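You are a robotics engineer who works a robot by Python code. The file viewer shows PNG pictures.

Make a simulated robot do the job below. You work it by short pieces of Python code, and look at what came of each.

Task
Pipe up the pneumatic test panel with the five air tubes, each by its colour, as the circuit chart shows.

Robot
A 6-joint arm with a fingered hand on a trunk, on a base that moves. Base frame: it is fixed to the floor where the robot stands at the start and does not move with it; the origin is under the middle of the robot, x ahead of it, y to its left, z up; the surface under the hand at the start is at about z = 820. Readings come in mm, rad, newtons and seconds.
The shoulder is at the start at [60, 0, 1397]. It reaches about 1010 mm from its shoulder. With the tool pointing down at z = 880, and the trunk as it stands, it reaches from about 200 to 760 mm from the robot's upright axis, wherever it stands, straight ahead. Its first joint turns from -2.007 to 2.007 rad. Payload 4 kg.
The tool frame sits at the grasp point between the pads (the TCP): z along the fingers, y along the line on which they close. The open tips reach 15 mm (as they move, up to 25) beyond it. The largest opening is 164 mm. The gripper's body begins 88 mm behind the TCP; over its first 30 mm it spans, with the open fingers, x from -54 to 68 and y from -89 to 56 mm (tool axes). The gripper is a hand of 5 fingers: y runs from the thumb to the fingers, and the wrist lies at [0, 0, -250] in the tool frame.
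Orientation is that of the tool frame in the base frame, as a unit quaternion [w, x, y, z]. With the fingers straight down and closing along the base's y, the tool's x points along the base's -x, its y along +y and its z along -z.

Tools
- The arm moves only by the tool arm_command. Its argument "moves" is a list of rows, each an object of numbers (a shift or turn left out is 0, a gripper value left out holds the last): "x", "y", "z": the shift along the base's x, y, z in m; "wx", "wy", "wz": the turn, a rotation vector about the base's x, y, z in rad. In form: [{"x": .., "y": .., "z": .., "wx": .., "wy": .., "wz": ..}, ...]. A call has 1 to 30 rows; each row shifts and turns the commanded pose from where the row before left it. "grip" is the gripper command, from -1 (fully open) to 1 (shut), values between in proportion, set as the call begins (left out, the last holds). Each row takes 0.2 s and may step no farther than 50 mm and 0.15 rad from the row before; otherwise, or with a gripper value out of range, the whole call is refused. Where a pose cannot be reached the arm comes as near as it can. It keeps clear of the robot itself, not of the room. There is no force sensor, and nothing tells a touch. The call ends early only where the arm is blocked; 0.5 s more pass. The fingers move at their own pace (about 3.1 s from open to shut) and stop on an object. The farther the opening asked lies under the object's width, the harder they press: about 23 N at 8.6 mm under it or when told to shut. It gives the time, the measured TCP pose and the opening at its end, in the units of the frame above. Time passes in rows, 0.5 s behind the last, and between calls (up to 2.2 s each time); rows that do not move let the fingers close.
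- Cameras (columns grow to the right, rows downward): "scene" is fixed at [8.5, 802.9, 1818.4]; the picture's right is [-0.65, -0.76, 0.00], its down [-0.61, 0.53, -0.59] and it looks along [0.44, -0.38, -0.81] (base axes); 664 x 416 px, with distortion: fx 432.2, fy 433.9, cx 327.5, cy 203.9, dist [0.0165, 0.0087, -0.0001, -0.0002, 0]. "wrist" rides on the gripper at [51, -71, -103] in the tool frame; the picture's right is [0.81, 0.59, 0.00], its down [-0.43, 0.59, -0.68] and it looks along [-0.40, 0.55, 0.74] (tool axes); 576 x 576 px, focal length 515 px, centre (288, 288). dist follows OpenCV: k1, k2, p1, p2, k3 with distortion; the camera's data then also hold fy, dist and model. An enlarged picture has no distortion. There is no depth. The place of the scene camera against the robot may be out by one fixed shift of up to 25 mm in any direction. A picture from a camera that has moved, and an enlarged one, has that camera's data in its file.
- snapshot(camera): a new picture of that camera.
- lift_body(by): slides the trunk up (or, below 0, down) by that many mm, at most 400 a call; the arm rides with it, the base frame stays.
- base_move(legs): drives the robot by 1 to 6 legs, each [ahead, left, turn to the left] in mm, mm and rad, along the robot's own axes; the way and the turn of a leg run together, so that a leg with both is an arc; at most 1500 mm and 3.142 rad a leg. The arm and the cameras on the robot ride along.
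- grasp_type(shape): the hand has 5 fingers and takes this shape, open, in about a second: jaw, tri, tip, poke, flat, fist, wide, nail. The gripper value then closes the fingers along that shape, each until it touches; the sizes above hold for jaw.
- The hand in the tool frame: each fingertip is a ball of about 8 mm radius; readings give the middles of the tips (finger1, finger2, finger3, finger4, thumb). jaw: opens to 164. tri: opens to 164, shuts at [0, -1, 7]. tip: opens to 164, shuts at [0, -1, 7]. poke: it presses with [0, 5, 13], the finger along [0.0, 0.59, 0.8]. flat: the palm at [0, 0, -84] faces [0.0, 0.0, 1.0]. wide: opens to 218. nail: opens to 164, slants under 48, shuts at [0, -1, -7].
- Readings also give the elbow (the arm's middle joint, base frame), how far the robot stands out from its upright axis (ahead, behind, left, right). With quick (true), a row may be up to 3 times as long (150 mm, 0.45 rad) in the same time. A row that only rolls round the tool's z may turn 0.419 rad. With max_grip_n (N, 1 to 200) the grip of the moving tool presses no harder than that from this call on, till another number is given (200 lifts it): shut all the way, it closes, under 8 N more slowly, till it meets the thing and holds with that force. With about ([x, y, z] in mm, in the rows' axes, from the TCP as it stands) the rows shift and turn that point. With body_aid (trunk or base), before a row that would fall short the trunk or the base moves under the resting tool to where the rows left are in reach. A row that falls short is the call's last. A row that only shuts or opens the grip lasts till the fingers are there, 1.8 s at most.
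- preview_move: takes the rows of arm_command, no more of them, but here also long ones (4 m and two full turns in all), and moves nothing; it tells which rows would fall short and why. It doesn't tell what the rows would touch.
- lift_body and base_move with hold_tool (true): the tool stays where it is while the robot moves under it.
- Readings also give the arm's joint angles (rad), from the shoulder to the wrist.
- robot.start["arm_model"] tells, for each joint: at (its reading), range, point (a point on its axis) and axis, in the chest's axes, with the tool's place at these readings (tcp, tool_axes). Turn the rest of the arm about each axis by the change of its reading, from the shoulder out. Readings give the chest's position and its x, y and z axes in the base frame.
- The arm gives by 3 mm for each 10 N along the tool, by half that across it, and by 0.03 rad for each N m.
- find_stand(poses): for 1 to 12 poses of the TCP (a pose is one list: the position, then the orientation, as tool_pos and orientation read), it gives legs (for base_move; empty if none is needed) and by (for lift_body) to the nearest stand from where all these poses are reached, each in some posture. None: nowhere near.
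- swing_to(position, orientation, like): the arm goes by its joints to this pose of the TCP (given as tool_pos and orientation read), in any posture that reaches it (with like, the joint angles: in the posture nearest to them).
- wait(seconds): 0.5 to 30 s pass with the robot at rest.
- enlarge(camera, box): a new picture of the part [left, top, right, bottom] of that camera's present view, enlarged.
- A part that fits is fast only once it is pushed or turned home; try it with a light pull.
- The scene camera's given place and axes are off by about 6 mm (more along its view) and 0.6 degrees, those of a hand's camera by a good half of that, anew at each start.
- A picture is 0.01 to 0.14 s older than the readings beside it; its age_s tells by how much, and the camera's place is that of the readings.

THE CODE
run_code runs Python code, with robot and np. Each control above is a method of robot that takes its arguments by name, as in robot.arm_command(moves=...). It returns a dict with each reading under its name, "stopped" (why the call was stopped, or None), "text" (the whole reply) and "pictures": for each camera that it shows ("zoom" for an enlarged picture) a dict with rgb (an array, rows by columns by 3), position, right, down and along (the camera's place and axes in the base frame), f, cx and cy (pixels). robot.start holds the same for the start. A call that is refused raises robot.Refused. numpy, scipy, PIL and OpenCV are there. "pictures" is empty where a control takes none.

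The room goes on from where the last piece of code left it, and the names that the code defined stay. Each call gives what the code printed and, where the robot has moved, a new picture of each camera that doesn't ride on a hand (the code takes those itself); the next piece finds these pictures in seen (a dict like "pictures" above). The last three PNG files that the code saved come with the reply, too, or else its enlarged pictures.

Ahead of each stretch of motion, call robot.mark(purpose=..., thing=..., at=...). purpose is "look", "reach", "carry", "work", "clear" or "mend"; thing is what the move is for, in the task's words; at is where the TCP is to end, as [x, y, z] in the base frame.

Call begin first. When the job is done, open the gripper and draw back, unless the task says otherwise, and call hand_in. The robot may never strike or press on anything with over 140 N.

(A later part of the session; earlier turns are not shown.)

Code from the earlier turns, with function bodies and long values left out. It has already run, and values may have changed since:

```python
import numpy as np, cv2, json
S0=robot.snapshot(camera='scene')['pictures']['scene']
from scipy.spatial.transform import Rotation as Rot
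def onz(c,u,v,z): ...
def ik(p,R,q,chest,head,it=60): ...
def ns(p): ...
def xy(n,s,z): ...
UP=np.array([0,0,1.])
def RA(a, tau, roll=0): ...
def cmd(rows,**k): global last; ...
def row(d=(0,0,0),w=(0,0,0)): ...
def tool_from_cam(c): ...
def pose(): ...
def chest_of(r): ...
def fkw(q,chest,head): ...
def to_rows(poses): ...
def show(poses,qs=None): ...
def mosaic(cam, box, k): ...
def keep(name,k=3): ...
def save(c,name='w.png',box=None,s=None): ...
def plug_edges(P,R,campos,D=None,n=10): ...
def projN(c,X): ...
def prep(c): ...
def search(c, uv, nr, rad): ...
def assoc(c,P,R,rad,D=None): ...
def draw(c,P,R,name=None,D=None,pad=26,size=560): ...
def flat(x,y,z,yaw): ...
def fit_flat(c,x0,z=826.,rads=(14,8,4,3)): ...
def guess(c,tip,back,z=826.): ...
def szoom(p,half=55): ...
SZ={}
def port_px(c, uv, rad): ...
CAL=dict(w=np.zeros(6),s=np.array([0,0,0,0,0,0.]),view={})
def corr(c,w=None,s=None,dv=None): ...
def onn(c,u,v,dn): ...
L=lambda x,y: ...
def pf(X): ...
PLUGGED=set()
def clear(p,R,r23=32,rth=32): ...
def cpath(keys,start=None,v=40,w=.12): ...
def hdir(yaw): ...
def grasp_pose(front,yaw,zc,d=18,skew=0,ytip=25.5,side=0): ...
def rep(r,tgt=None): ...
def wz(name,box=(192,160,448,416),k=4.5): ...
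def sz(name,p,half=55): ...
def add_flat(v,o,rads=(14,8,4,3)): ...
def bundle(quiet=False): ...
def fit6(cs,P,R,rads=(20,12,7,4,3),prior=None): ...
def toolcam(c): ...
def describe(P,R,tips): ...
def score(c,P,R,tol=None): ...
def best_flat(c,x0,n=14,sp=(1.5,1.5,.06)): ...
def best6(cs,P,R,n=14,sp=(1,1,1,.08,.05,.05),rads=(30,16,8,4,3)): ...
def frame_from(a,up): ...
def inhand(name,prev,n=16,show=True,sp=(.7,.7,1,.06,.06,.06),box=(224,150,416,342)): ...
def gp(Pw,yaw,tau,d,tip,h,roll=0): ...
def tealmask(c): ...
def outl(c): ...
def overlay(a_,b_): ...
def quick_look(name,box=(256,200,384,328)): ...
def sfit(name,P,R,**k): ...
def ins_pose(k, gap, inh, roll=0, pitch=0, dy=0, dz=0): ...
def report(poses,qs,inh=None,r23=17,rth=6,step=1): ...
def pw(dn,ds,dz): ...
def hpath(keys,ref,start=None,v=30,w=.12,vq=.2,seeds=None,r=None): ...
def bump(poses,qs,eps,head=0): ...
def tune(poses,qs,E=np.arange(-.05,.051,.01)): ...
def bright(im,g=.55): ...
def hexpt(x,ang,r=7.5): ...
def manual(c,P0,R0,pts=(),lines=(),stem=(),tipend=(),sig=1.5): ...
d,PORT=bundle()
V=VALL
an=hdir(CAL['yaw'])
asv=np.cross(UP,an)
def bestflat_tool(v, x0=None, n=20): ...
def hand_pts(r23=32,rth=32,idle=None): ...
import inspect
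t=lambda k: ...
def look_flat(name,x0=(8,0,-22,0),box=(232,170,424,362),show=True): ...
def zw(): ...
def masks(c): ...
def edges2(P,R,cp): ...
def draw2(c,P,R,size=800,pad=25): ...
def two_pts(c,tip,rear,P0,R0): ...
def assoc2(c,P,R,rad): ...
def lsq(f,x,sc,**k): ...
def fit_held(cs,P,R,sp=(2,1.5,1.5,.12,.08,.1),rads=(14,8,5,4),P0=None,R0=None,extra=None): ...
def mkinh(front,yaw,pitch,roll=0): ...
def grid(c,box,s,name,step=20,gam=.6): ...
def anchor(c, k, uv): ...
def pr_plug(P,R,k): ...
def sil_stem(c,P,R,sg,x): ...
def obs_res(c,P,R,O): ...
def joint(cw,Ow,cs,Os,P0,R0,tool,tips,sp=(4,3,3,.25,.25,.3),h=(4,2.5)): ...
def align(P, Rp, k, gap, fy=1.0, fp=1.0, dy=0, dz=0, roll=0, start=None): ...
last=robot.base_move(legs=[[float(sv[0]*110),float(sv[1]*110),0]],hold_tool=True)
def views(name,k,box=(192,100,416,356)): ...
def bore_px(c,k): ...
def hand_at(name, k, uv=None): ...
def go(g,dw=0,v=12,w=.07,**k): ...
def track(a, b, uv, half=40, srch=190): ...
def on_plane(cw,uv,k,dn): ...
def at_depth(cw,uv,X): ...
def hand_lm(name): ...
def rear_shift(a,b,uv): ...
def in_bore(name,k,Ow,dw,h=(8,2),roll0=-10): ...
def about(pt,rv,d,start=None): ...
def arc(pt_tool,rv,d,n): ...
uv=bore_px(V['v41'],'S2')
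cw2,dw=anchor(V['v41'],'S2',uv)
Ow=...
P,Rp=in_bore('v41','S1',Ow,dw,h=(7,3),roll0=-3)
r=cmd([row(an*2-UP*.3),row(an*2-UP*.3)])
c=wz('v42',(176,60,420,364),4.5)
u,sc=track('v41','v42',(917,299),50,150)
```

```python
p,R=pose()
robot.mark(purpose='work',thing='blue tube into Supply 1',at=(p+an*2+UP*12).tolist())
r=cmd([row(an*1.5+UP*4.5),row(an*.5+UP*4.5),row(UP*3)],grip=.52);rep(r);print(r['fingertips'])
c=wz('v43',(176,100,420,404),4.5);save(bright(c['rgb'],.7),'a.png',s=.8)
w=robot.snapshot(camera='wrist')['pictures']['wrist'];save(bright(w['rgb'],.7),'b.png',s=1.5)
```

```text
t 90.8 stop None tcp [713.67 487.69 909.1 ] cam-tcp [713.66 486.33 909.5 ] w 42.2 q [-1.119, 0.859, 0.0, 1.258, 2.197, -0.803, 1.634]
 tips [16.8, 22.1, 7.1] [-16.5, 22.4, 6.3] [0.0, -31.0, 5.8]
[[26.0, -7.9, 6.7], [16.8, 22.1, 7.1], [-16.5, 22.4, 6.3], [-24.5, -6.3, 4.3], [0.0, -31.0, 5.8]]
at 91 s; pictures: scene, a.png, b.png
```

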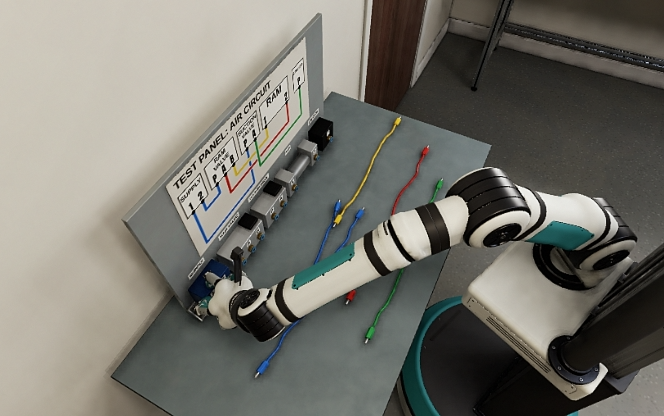

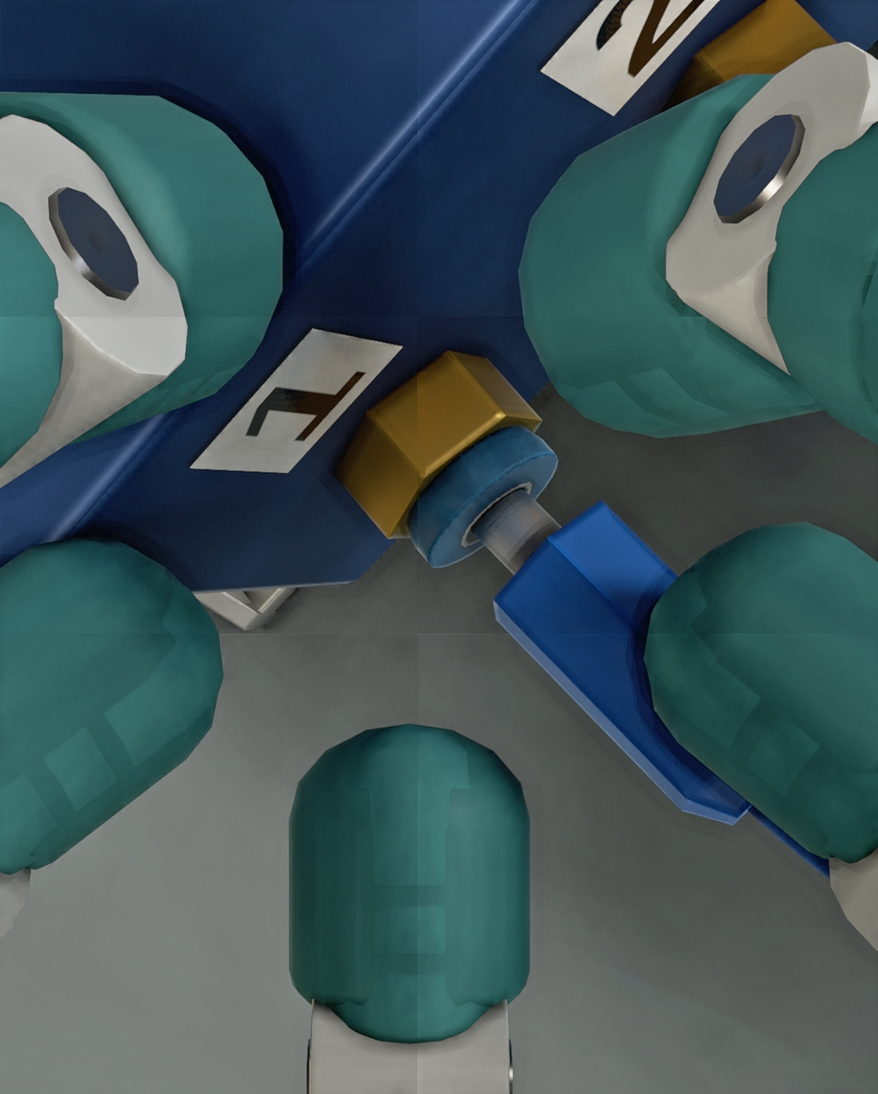

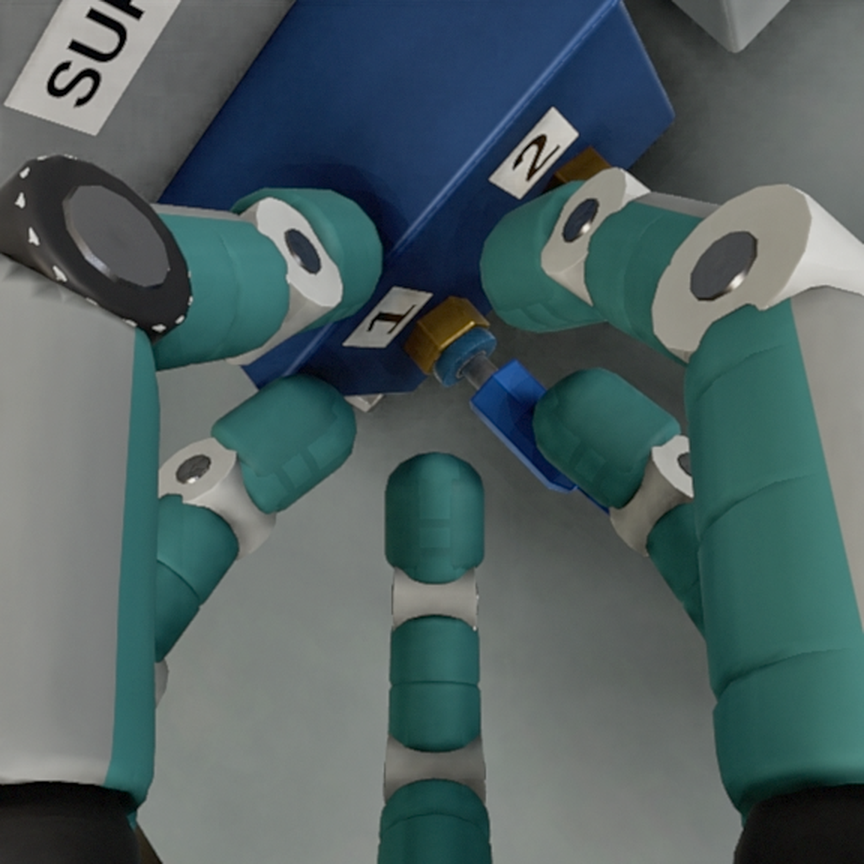

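```python
cw,dw=anchor(V['v43'],'S1',np.array([500,517])/.8);print(pf(PORT['S1']+dw))
o=best6([cw],P,Rp,n=10,sp=(1,.7,.7,.08,.05,.05));print(o[0],o[3]);pr_plug(o[1],o[2],'S1');save(draw(cw,o[1],o[2],size=900,pad=30),'a.png');PB=o[1:3]
s=robot.snapshot(camera='scene')['pictures']['scene'];cs=corr(S0)
for uv,z in(((252,315),860),((270,317),848),((290,308),835),((305,290),825)): print(pf(onz(cs,*uv,z)).round(0))
```

```text
[[-0.37 -0.13 -0.14]]
56.600855843239856 0.11257982152833838
tip rel port (in,left,up) [7.6 0.1 0.2] yaw(left+),pitch(down+),roll [ 2.9 -2.8 -4.6]
[[-82.  -7. -16.]]
[[-117.  -25.  -28.]]
[[-143.  -69.  -41.]]
[[-150. -129.  -51.]]
at 91 s; pictures: a.png
```

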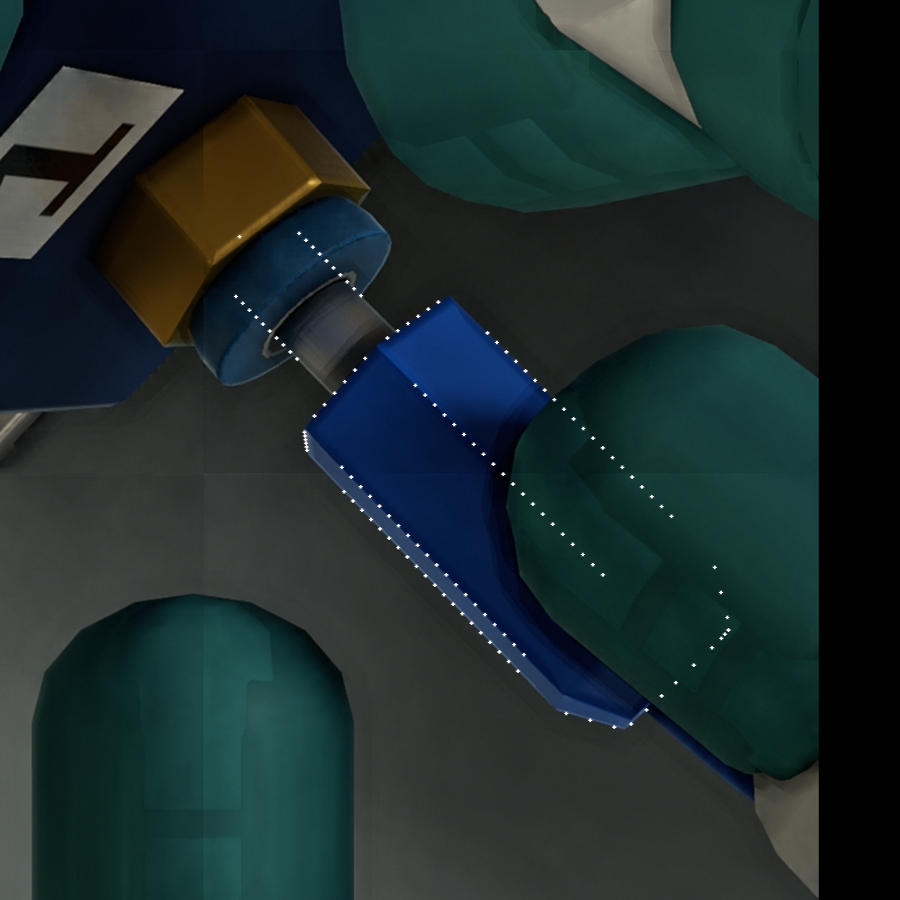

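```python
def ring_pose(P,Rp,d,tau,yaw=0,roll=0,h=0):
    a=Rot.from_euler('z',yaw,degrees=True).apply(an);R=RA(a,np.radians(tau),np.radians(roll));return P-Rp[:,0]*d+UP*h-R@np.array([0,0,7.]),R
chest,head=chest_of(last);p,R=pose();g=ring_pose(*PB,21,55,2);mid=ring_pose(*PB,19,52,-2,h=21)
ps=cpath([(mid[0]-dw,mid[1]),(g[0]-dw,g[1])],v=12,w=.08);q=last['joint angles']
for P_ in ps:
    q,e=ik(*P_,q,chest,head);f2=PB[1].T@(P_[0]+dw+P_[1]@[16.3,22.4,7]-PB[0]);f3=PB[1].T@(P_[0]+dw+P_[1]@[-16.3,22.4,7]-PB[0]);print(q.round(2),round(e,4),clear(*P_,27.7,27.7),f2.round(0),f3.round(0))
print(robot.preview_move(moves=to_rows(ps))['text'])
```

```text
[-1.11  0.87  0.    1.24  2.21 -0.81  1.62] 0.0 (np.float64(-2.4), 'f4', 'box0') [-20. -12.  13.] [-10.  19.  15.]
[-1.11  0.86  0.    1.27  2.17 -0.78  1.64] 0.0 (np.float64(0.5), 'f4', 'box0') [-22. -12.  13.] [-13.  19.  15.]
[-1.12  0.83  0.    1.33  2.1  -0.74  1.68] 0.0 (np.float64(4.5), 'th', 'box0') [-26. -13.  12.] [-18.  19.  14.]
[-1.12  0.8   0.    1.41  1.99 -0.69  1.76] 0.0 (np.float64(7.9), 'th', 'box0') [-30. -14.  10.] [-24.  18.  12.]
[-1.12  0.78  0.    1.48  1.86 -0.64  1.84] 0.0 (np.float64(10.8), 'th', 'box0') [-33. -15.   6.] [-28.  18.   9.]
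[-1.12  0.77  0.    1.54  1.72 -0.6   1.94] 0.0 (np.float64(12.7), 'th', 'box0') [-34. -15.   2.] [-31.  17.   5.]
[-1.12  0.77  0.    1.58  1.58 -0.58  2.05] 0.0 (np.float64(13.8), 'f1', 'S2') [-35. -15.  -8.] [-33.  17.  -5.]
[-1.11  0.78  0.    1.59  1.51 -0.57  2.12] 0.0 (np.float64(8.6), 'th', 'S1') [-35. -15. -15.] [-34.  18. -13.]
[-1.11  0.78  0.    1.6   1.47 -0.57  2.15] 0.0 (np.float64(6.0), 'th', 'S1') [-35. -15. -19.] [-34.  18. -16.]
every row is in reach
fingertips at the last pose, as now bent (base frame): [[480.0, 688.0, 880.0], [461.0, 691.0, 855.0], [447.0, 720.0, 856.0], [458.0, 733.0, 879.0], [482.0, 717.0, 899.0]]
at 91 s; pictures: scene
```

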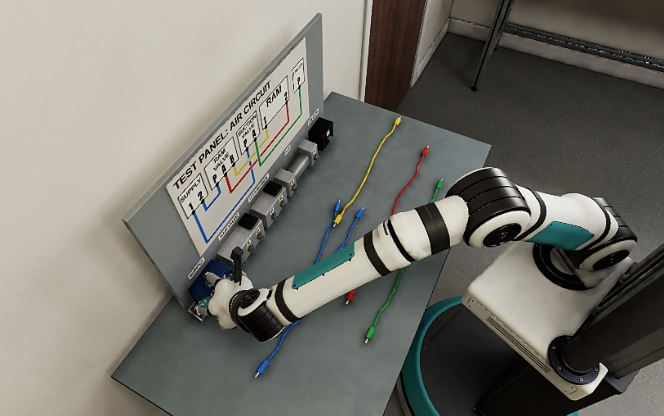

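```python
robot.mark(purpose='reach',thing='blue tube in Supply 1',at=g[0].tolist())
r=cmd(to_rows(ps));rep(r);print(r['fingertips'])
c=wz('v44',(176,100,420,404),4.5);save(bright(c['rgb'],.7),'a.png',s=.8)
def plug_in_hand(name,P,Rp,n=8):
    cw=corr(V[name]);o=best6([cw],P,Rp,n=n,sp=(1.5,1.5,1,.05,.04,.04));p,R=tool_from_cam(V[name]);print('score',round(o[0],1),'centre in plug frame',(o[2].T@(p+R@[0,0,7]-o[1])).round(1));save(draw(cw,o[1],o[2],size=800,pad=30),'b.png');return o[1:3]
PB2=plug_in_hand('v44',*PB)
```

```text
t 92.8 stop None tcp [689.65 484.53 877.1 ] cam-tcp [690.75 484.36 878.48] w 39.7 q [-1.122, 0.771, 0.0, 1.618, 1.459, -0.572, 2.173]
 tips [16.1, 22.8, 6.9] [-16.5, 22.4, 6.3] [0.1, -28.2, 6.5]
[[26.6, -10.3, 6.7], [16.1, 22.8, 6.9], [-16.5, 22.4, 6.3], [-27.0, -8.5, 6.9], [0.1, -28.2, 6.5]]
score 65.7 centre in plug frame [-22.6  -1.3  -0.3]
at 93 s; pictures: scene, a.png, b.png
```

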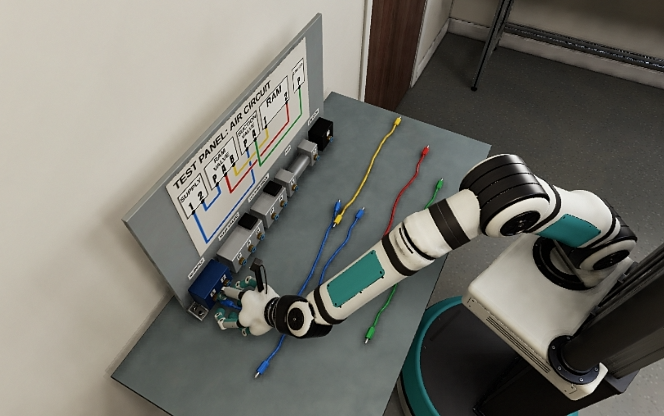

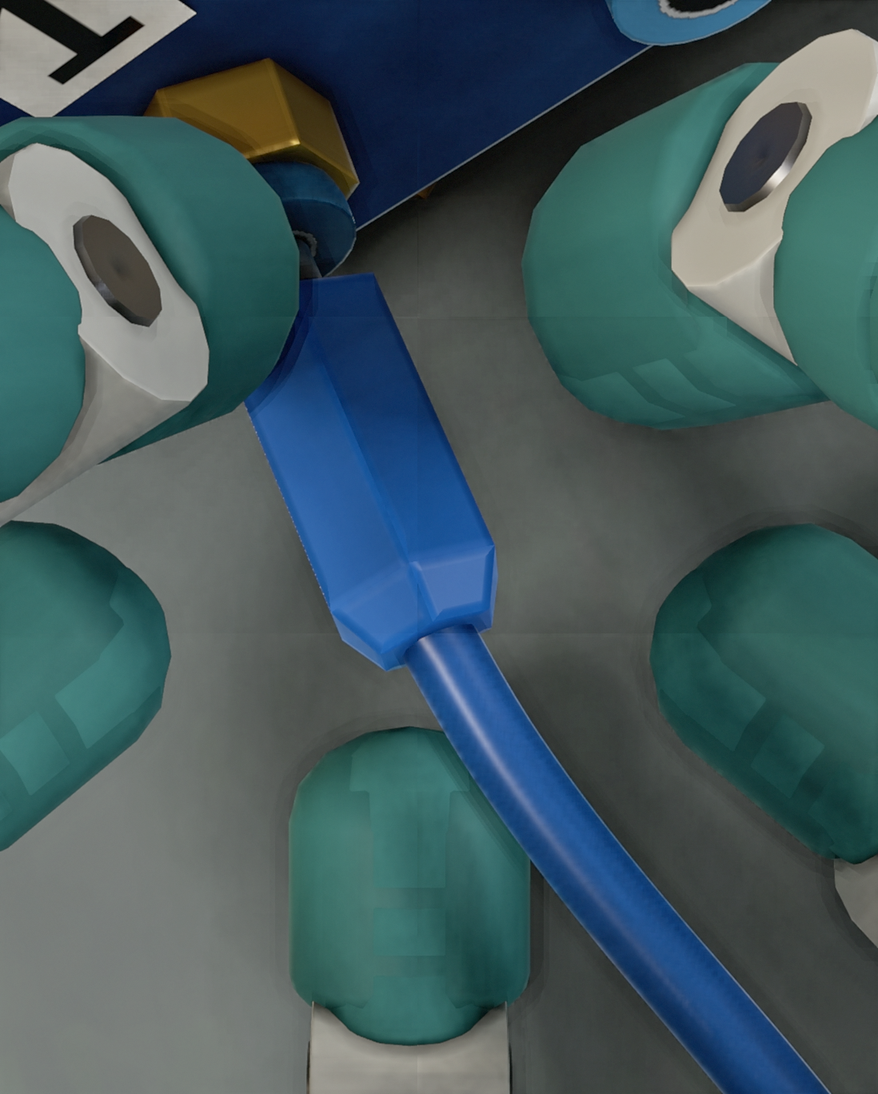

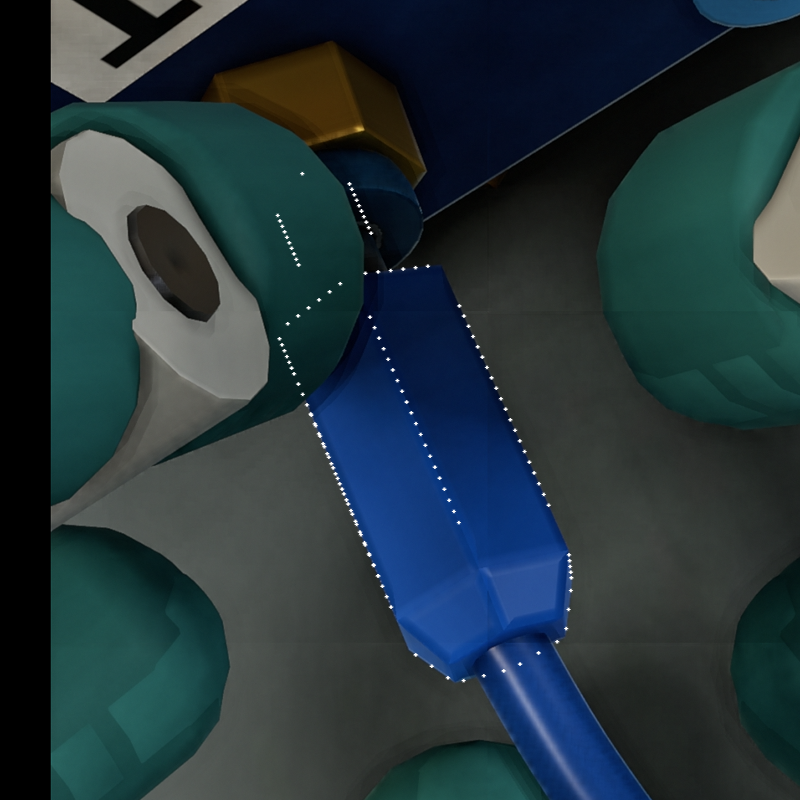

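```python
r=cmd([row(an*2+asv*1.6+UP*.5),row(),row(),row()],grip=1,max_grip_n=12);rep(r);print(r['fingertips'])
c=wz('v45',(176,60,420,364),4.5);save(bright(c['rgb'],.7),'a.png',s=.8)
```

```text
t 94.1 stop None tcp [693.87 486.17 879.4 ] cam-tcp [692.79 484.21 880.69] w 9.5 q [-1.122, 0.777, 0.0, 1.606, 1.47, -0.571, 2.159]
 tips [9.0, 12.9, 8.9] [-8.9, 11.8, 7.6] [0.2, -14.7, 7.6]
[[14.6, -4.4, 8.0], [9.0, 12.9, 8.9], [-8.9, 11.8, 7.6], [-12.8, -3.5, 7.0], [0.2, -14.7, 7.6]]
at 94 s; pictures: scene, a.png
```

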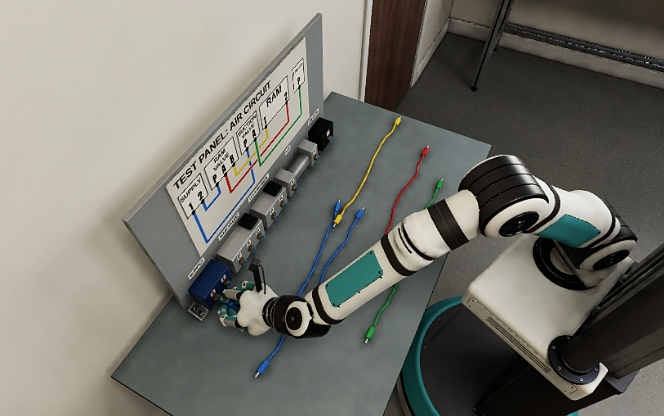

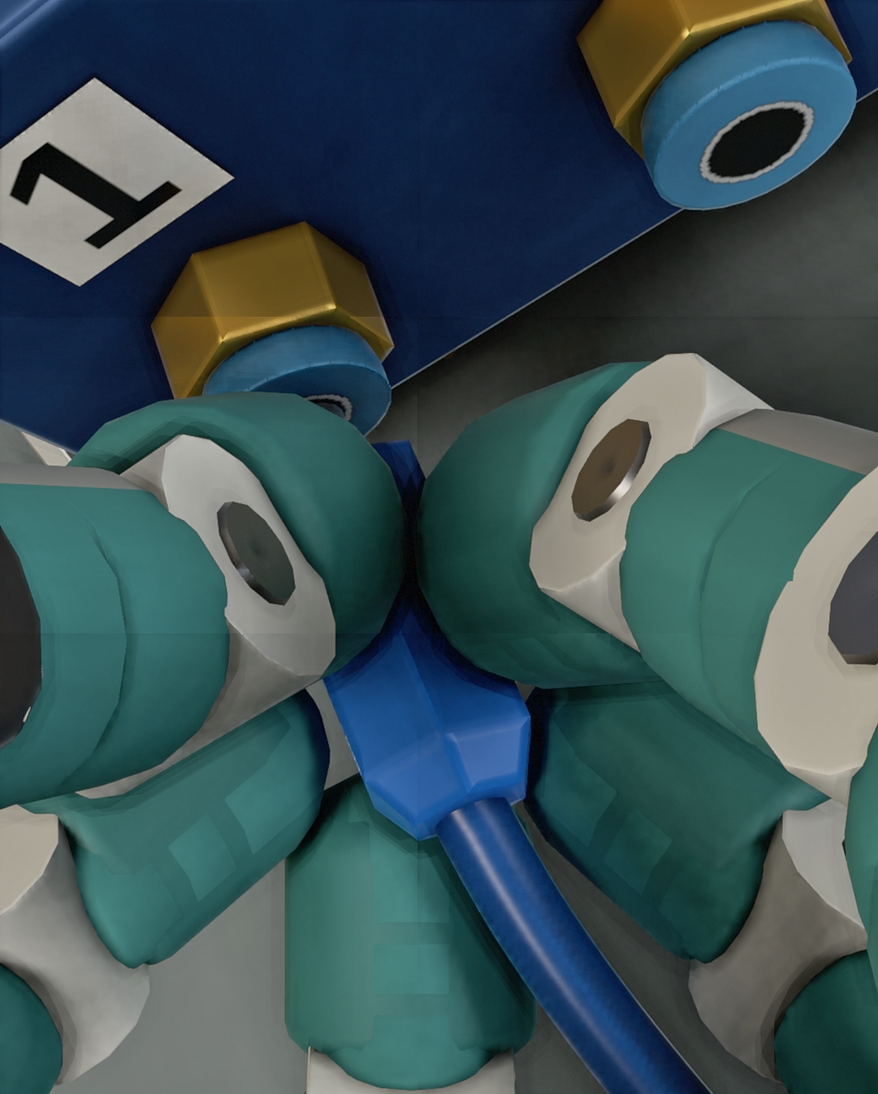

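```python
p,R=pose();robot.mark(purpose='work',thing='blue tube home into Supply 1',at=(p+an*10).tolist())
r=cmd([row(an*2.5)]*4);rep(r);print(r['fingertips'])
c=wz('v46',(176,60,420,364),4.5);save(bright(c['rgb'],.7),'a.png',s=.8)
u,sc=track('v45','v46',(945,178),50,150);print('port moved px',u-[945,178],sc);rear_shift('v45','v46',(560,1010))
def gap_now(name,k,ka,P0,R0,n=6):
    cw,dw=anchor(V[name],ka,bore_px(V[name],ka));best=None
    for dd in (-3,0,3,6):
        o=fit_held([cw],P0+an*dd,R0,sp=(5,1,1,.15,.06,.06),rads=(24,14,8,5,4))
        if best is None or o[2]>best[2]: best=o
    print('score',best[2:4],end=' ');pr_plug(best[0],best[1],k);save(draw2(cw,best[0],best[1]),'b.png');return best[:2]
gap_now('v45','S1','S2',*PB);PB3=gap_now('v46','S1','S2',*PB)
```

```text
t 95.2 stop None tcp [697.09 486.39 879.6 ] cam-tcp [697.4  484.95 880.07] w 9.3 q [-1.115, 0.789, 0.0, 1.583, 1.484, -0.567, 2.136]
 tips [9.6, 12.0, 7.9] [-9.0, 11.0, 6.4] [0.2, -10.8, 5.5]
[[11.7, -1.8, 6.7], [9.6, 12.0, 7.9], [-9.0, 11.0, 6.4], [-10.9, -2.0, 6.1], [0.2, -10.8, 5.5]]
port moved px [53 62] 0.96
rear moved px [ 9. 34.] 0.99 mm [0.6 2.2]
score (38.9, 47) tip rel port (in,left,up) [ 6.6 -0.8  3. ] yaw(left+),pitch(down+),roll [ 0.5 -8.  -5.4]
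score (32.8, 48) tip rel port (in,left,up) [ 9.4 -2.9  7.7] yaw(left+),pitch(down+),roll [ -2.3 -11.6  -5.8]
at 95 s; pictures: scene, a.png, b.png
```

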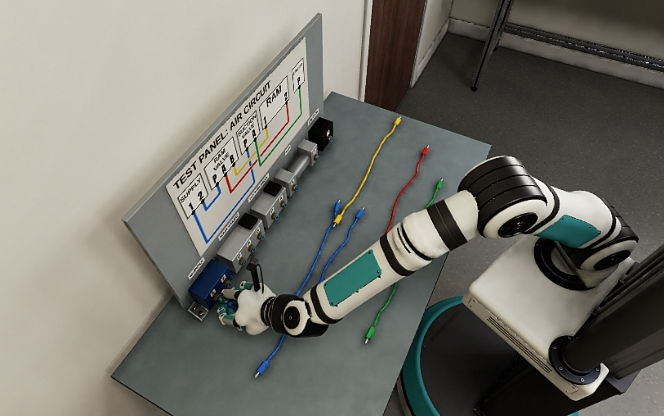

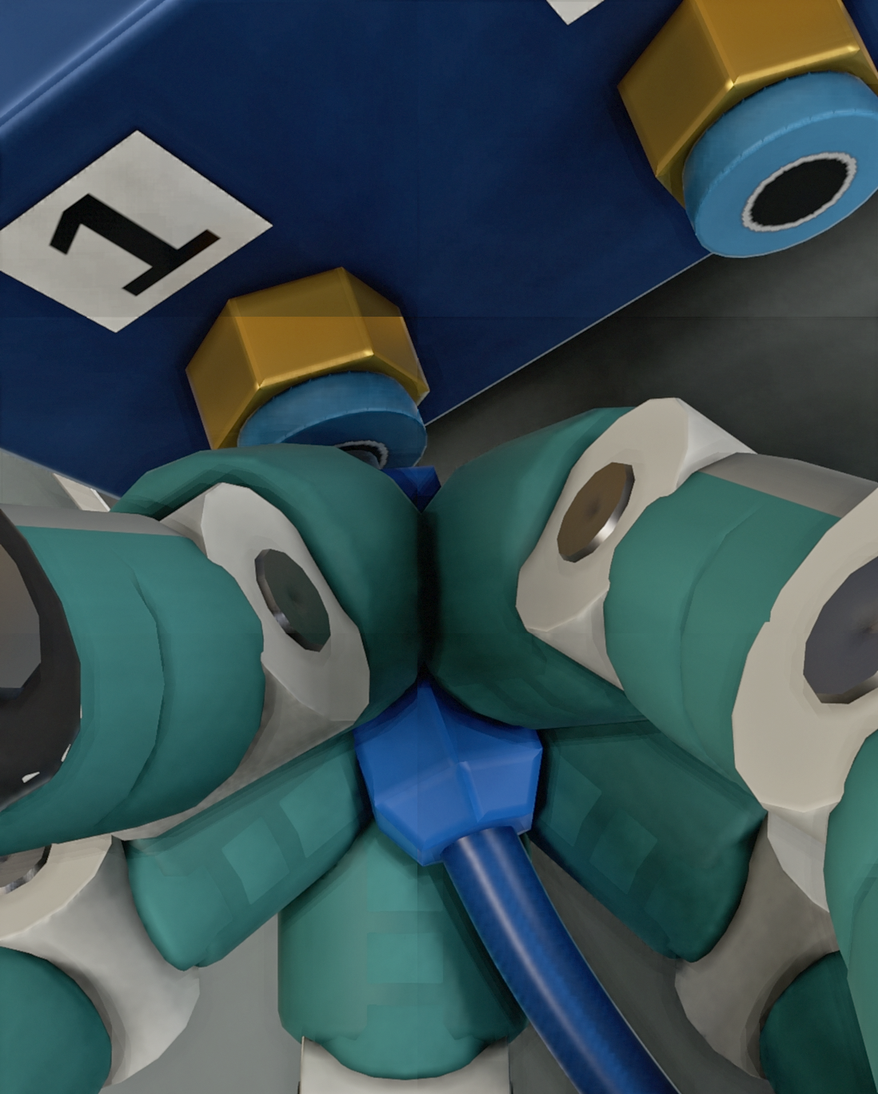

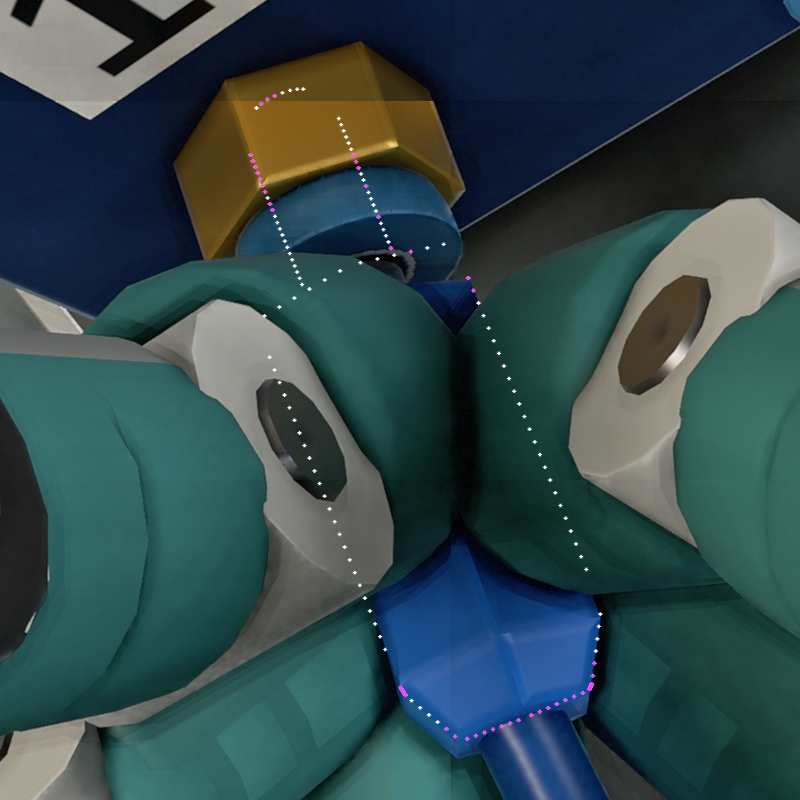

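```python
A,B=tool_from_cam(V['v45']),tool_from_cam(V['v46']);print(pf(B[0])-pf(A[0]),ns(Rot.from_matrix(B[1]@A[1].T).as_rotvec())*1000)
def pl_pts(name,k,ka,O,roll0=-5):
    cw,dw=anchor(V[name],ka,bore_px(V[name],ka));print('offset',pf(PORT['S1']+dw)[0].round(1));return in_bore(name,k,O,dw,h=(-9,5),roll0=roll0)
pl_pts('v45','S1','S2',[('p',hexpt(0,180),np.array([411,443])/.8,2),('p',hexpt(-24,180),np.array([529,713])/.8,2),('p',hexpt(-28,180,5),np.array([518,783])/.8,3),('p',hexpt(-28,0,5),np.array([420,840])/.8,2)])
pl_pts('v46','S1','S2',[('p',hexpt(0,180),np.array([435,467])/.8,2),('p',hexpt(-24,180),np.array([541,736])/.8,2),('p',hexpt(-28,180,5),np.array([527,812])/.8,3),('p',hexpt(-28,0,5),np.array([424,866])/.8,2)])
z=sz('v46',PORT['S1']-an*6,28);grid(z,(182,100,482,320),3.3,'b.png',20,.6)
```

```text
[[ 4.61  0.8  -0.61]] [-3.67  0.51  1.56]
offset [-0.7  0.5 -0.4]
res [-0.3 -0.8 -0.5  1.2  1.7 -1.6 -0.7  0.6  1.  -0.1 -0.2 -1.3 -0.1] depth 6.9 yaw,pitch,roll [ 2.7 -0.8 -5.8] sd 0.3 [0.5 1.1 1.5] mouth [-0.1 -0.8]
 pinch in plug [-26.2   1.   -9.7] pinch rel port [-32.6  -1.6 -10.9]
offset [-0.2  0.9 -0. ]
res [-0.3 -0.7 -0.4  2.   1.7 -3.1 -0.9  0.8  1.6 -0.4 -0.4 -1.5  0.1] depth 9.0 yaw,pitch,roll [ 2.5  4.5 -4.3] sd 0.3 [0.5 1.  1.4] mouth [-0.3 -0.9]
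 pinch in plug [-22.6   1.6 -11. ] pinch rel port [-27.9  -0.8  -9.9]
at 95 s; pictures: b.png
```

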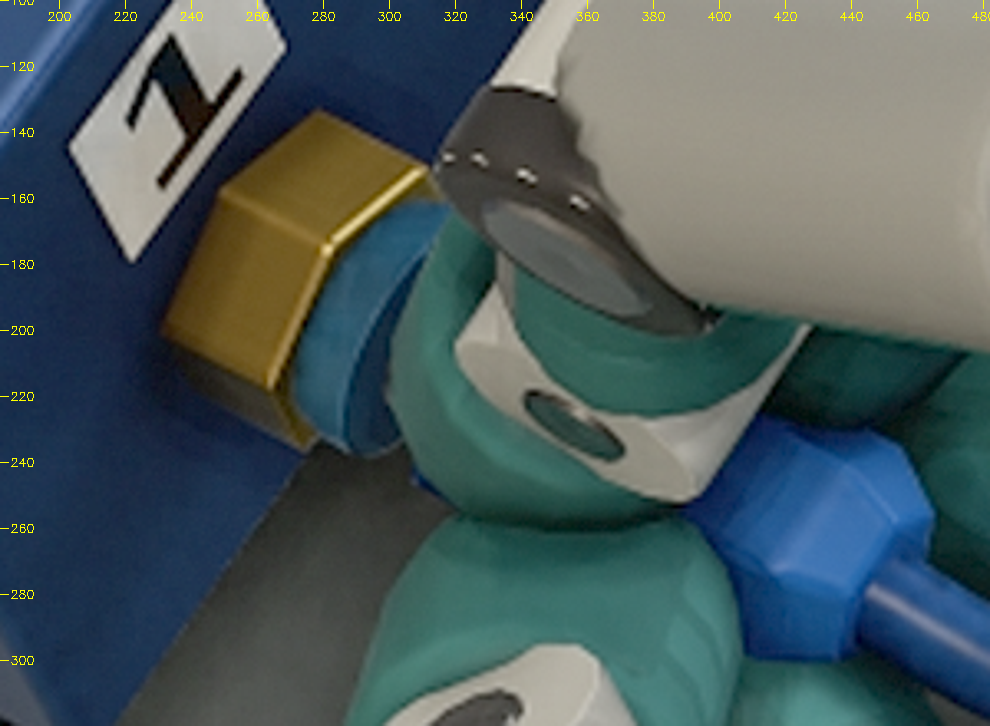

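```python
r=cmd([row(an*1.7-UP*.7+asv*.3)]*3,max_grip_n=20);rep(r);print(r['fingertips'])
c=wz('v47',(176,60,420,364),4.5);save(bright(c['rgb'],.7),'a.png',s=.8)
u,sc=track('v46','v47',(1000,240),50,150);print('port moved px',u-[1000,240],sc);rear_shift('v46','v47',(569,1044))
A,B=tool_from_cam(V['v46']),tool_from_cam(V['v47']);print(pf(B[0])-pf(A[0]),ns(Rot.from_matrix(B[1]@A[1].T).as_rotvec())*1000)
```

```text
t 96.0 stop None tcp [701.42 488.31 879.7 ] cam-tcp [702.66 485.25 881.11] w 9.8 q [-1.114, 0.799, 0.0, 1.567, 1.485, -0.569, 2.131]
 tips [8.9, 11.9, 7.4] [-9.0, 11.0, 6.4] [0.0, -8.9, 4.9]
[[11.0, -1.5, 5.5], [8.9, 11.9, 7.4], [-9.0, 11.0, 6.4], [-10.0, -2.0, 5.4], [0.0, -8.9, 4.9]]
port moved px [33 67] 0.97
rear moved px [0. 8.] 1.0 mm [0.  0.5]
[[5.25 0.36 1.04]] [ 2.66 -4.73 -2.62]
at 96 s; pictures: scene, a.png
```

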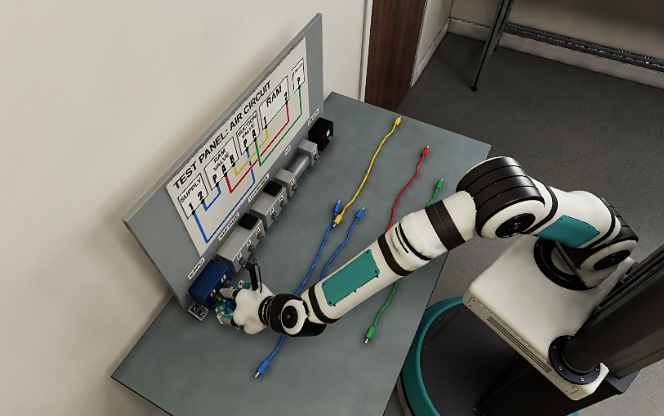

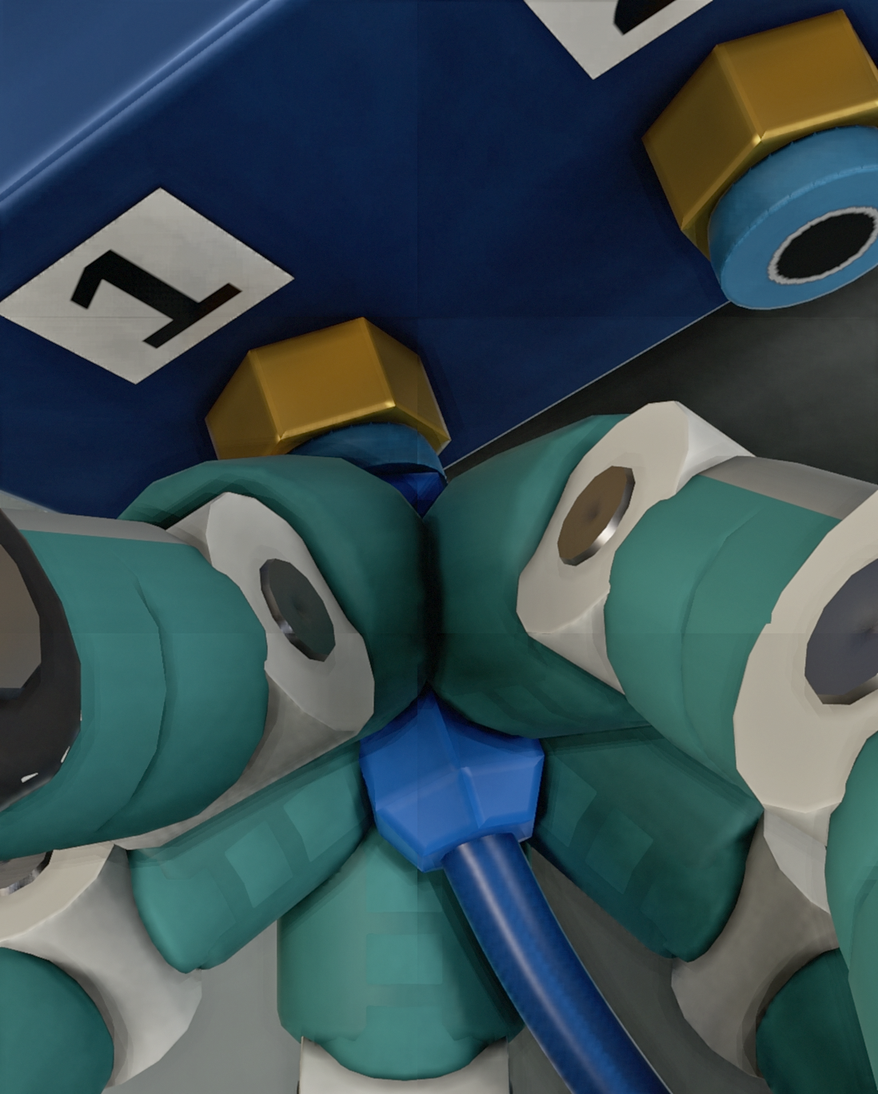

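```python
grid(V['v47'],(440,500,640,680),4,'a.png',20,.5)
u,sc=track('v46','v47',(1000,240),50,150);cw,dw=anchor(V['v47'],'S2',bore_px(V['v46'],'S2')+u-[1000,240]);print(pf(PORT['S1']+dw))
PB=in_bore('v47','S1',[('p',hexpt(0,180),np.array([439,473])/.8,2),('p',hexpt(-24,180),np.array([543,742])/.8,2),('p',hexpt(-28,180,5),np.array([528,818])/.8,3),('p',hexpt(-28,0,5),np.array([424,873])/.8,2)],dw,h=(-9,5),roll0=-5)
```

```text
[[-1.03  0.64 -0.47]]
res [-0.2 -0.1 -0.7  2.2  1.7 -3.  -0.5  0.   1.7 -0.3 -0.5 -0.6  0.1] depth 13.0 yaw,pitch,roll [ 2.3  5.  -4. ] sd 0.3 [0.5 1.  1.4] mouth [-0.3 -0.3]
 pinch in plug [-22.3   1.7 -10.7] pinch rel port [-23.6  -0.3  -9.1]
at 96 s; pictures: a.png
```

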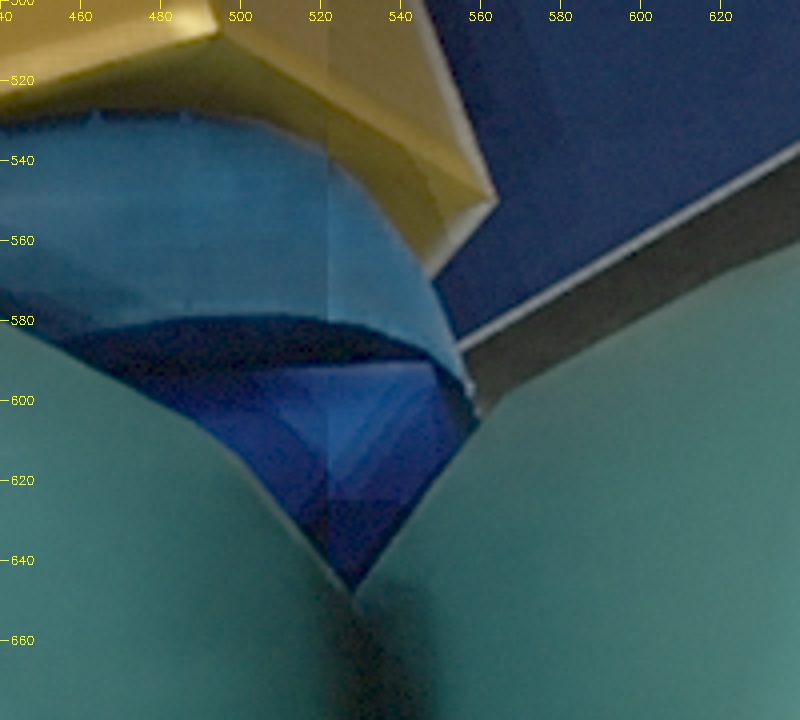

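```python
r=cmd([row(an*1.5-UP*.3)]*2);rep(r)
c=wz('v48',(176,60,420,364),4.5)
def rel(a,b,up,ur):
    u,sc=track(a,b,up,50,150);v,s2=track(a,b,ur,22,120);print('port px',u-up,sc,'plug px',v-ur,s2);return u,v
u,v=rel('v47','v48',np.array([450,470]),np.array([569,1052]))
p,R=pose();robot.mark(purpose='work',thing='light pull on the blue tube in Supply 1',at=(p-an*4).tolist())
r=cmd([row(-an*3+UP*.3)]*4);rep(r);print(r['fingertips'])
c=wz('v49',(176,60,420,364),4.5);rel('v48','v49',u,v)
save(np.hstack([bright(V[k]['rgb'][300:1150,250:850],.7) for k in('v48','v49')]),'a.png')
```

```text
t 96.7 stop None tcp [703.12 487.19 878.5 ] cam-tcp [703.74 485.98 881.09] w 10.0 q [-1.112, 0.805, 0.0, 1.559, 1.494, -0.567, 2.121]
 tips [8.9, 11.9, 7.4] [-9.0, 11.0, 6.4] [0.0, -8.9, 4.9]
port px [7 7] 0.99 plug px [5 8] 1.0
t 97.7 stop None tcp [699.98 487.16 880.3 ] cam-tcp [702.3  486.19 881.87] w 9.7 q [-1.117, 0.792, 0.0, 1.578, 1.475, -0.574, 2.147]
 tips [9.1, 10.5, 7.2] [-8.9, 10.0, 7.3] [-0.2, -11.2, 5.1]
[[10.6, -1.7, 6.0], [9.1, 10.5, 7.2], [-8.9, 10.0, 7.3], [-9.9, -3.3, 5.2], [-0.2, -11.2, 5.1]]
port px [ -8 -11] 0.99 plug px [ -8 -15] 0.99
at 98 s; pictures: scene, a.png
```

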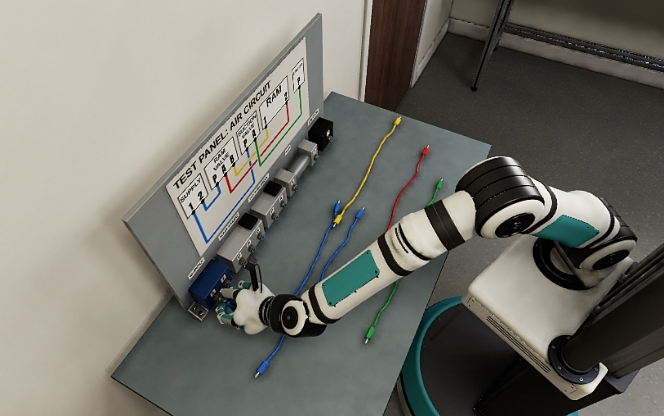

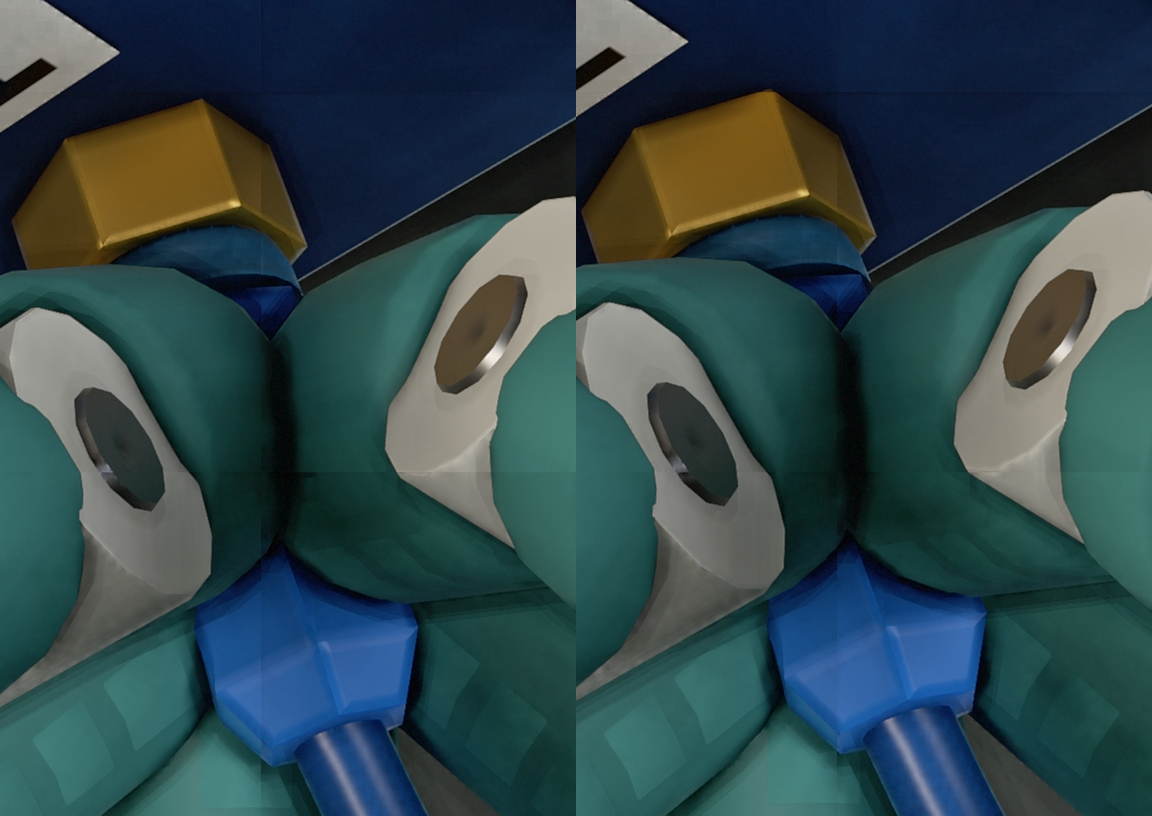

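```python
PLUGGED.add('S1')
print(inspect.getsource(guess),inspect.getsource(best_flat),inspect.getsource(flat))
z=sz('b1R',xy(600,120,828),80);save(z,'a.png',s=1.7);print(z['f'])
```

```text
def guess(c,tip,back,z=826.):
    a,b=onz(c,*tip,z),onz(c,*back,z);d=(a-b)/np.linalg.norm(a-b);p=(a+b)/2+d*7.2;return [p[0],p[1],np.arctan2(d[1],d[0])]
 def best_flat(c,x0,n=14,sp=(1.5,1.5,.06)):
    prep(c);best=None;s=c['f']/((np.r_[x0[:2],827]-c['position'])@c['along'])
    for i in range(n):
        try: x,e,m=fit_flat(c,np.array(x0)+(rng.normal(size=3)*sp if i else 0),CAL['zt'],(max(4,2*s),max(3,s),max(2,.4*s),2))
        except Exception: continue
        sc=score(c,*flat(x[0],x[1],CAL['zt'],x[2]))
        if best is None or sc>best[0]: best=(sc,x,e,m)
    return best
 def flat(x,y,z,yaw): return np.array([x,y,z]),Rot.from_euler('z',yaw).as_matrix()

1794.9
at 98 s; pictures: a.png
```

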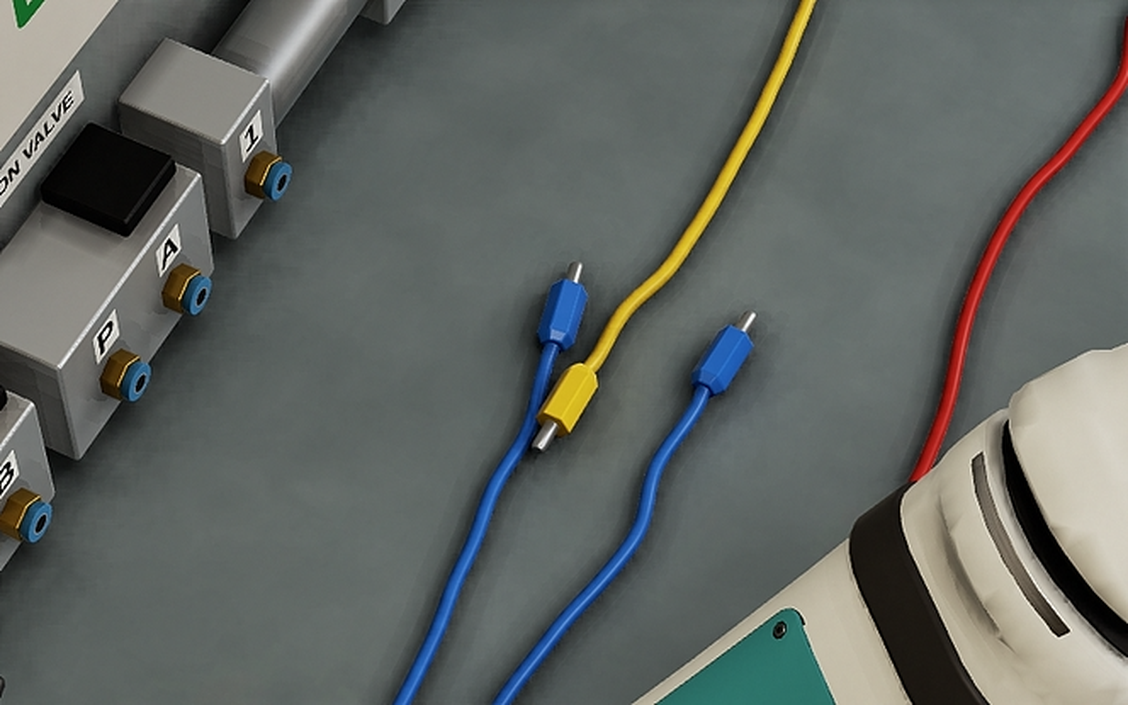

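```python
cs=corr(SZ['b1R']);PP={}
for k,t,b in(('b1R',(577,263),(553,345)),('yL',(540,448),(588,364)),('b2R',(751,313),(707,390))):
    o=best_flat(cs,guess(cs,np.array(t)/1.7,np.array(b)/1.7,827.5),n=8,sp=(1,1,.04));PP[k]=flat(o[1][0],o[1][1],CAL['zt'],o[1][2]);print(k,round(o[0]),pf(PP[k][0]).round(1),np.degrees(o[1][2]-CAL['yaw']).round(1))
for nm,pts in(('yellow',[(600,352),(625,308),(665,272),(700,222),(745,145)]),('b1',[(548,360),(535,410),(515,455),(490,497),(460,570),(405,700)]),('b2',[(700,400),(660,460),(640,520),(600,580),(505,700)])):
    print(nm,[pf(onz(cs,*(np.array(u)/1.7),825))[0][:2].round(0).tolist() for u in pts])
save(np.hstack([draw(cs,*PP[k],size=380) for k in PP]),'a.png')
```

```text
b1R 62 [[-106.5 -394.3  -48.6]] -75.8
yL 51 [[-129.  -334.7  -48.6]] 88.1
b2R 38 [[-175.2 -403.8  -48.6]] -92.5
yellow [[-129.0, -375.0], [-129.0, -399.0], [-135.0, -422.0], [-137.0, -450.0], [-136.0, -495.0]]
b1 [[-113.0, -362.0], [-119.0, -339.0], [-122.0, -318.0], [-122.0, -297.0], [-127.0, -263.0], [-134.0, -206.0]]
b2 [[-174.0, -373.0], [-172.0, -341.0], [-177.0, -314.0], [-175.0, -283.0], [-167.0, -223.0]]
at 98 s; pictures: a.png
```

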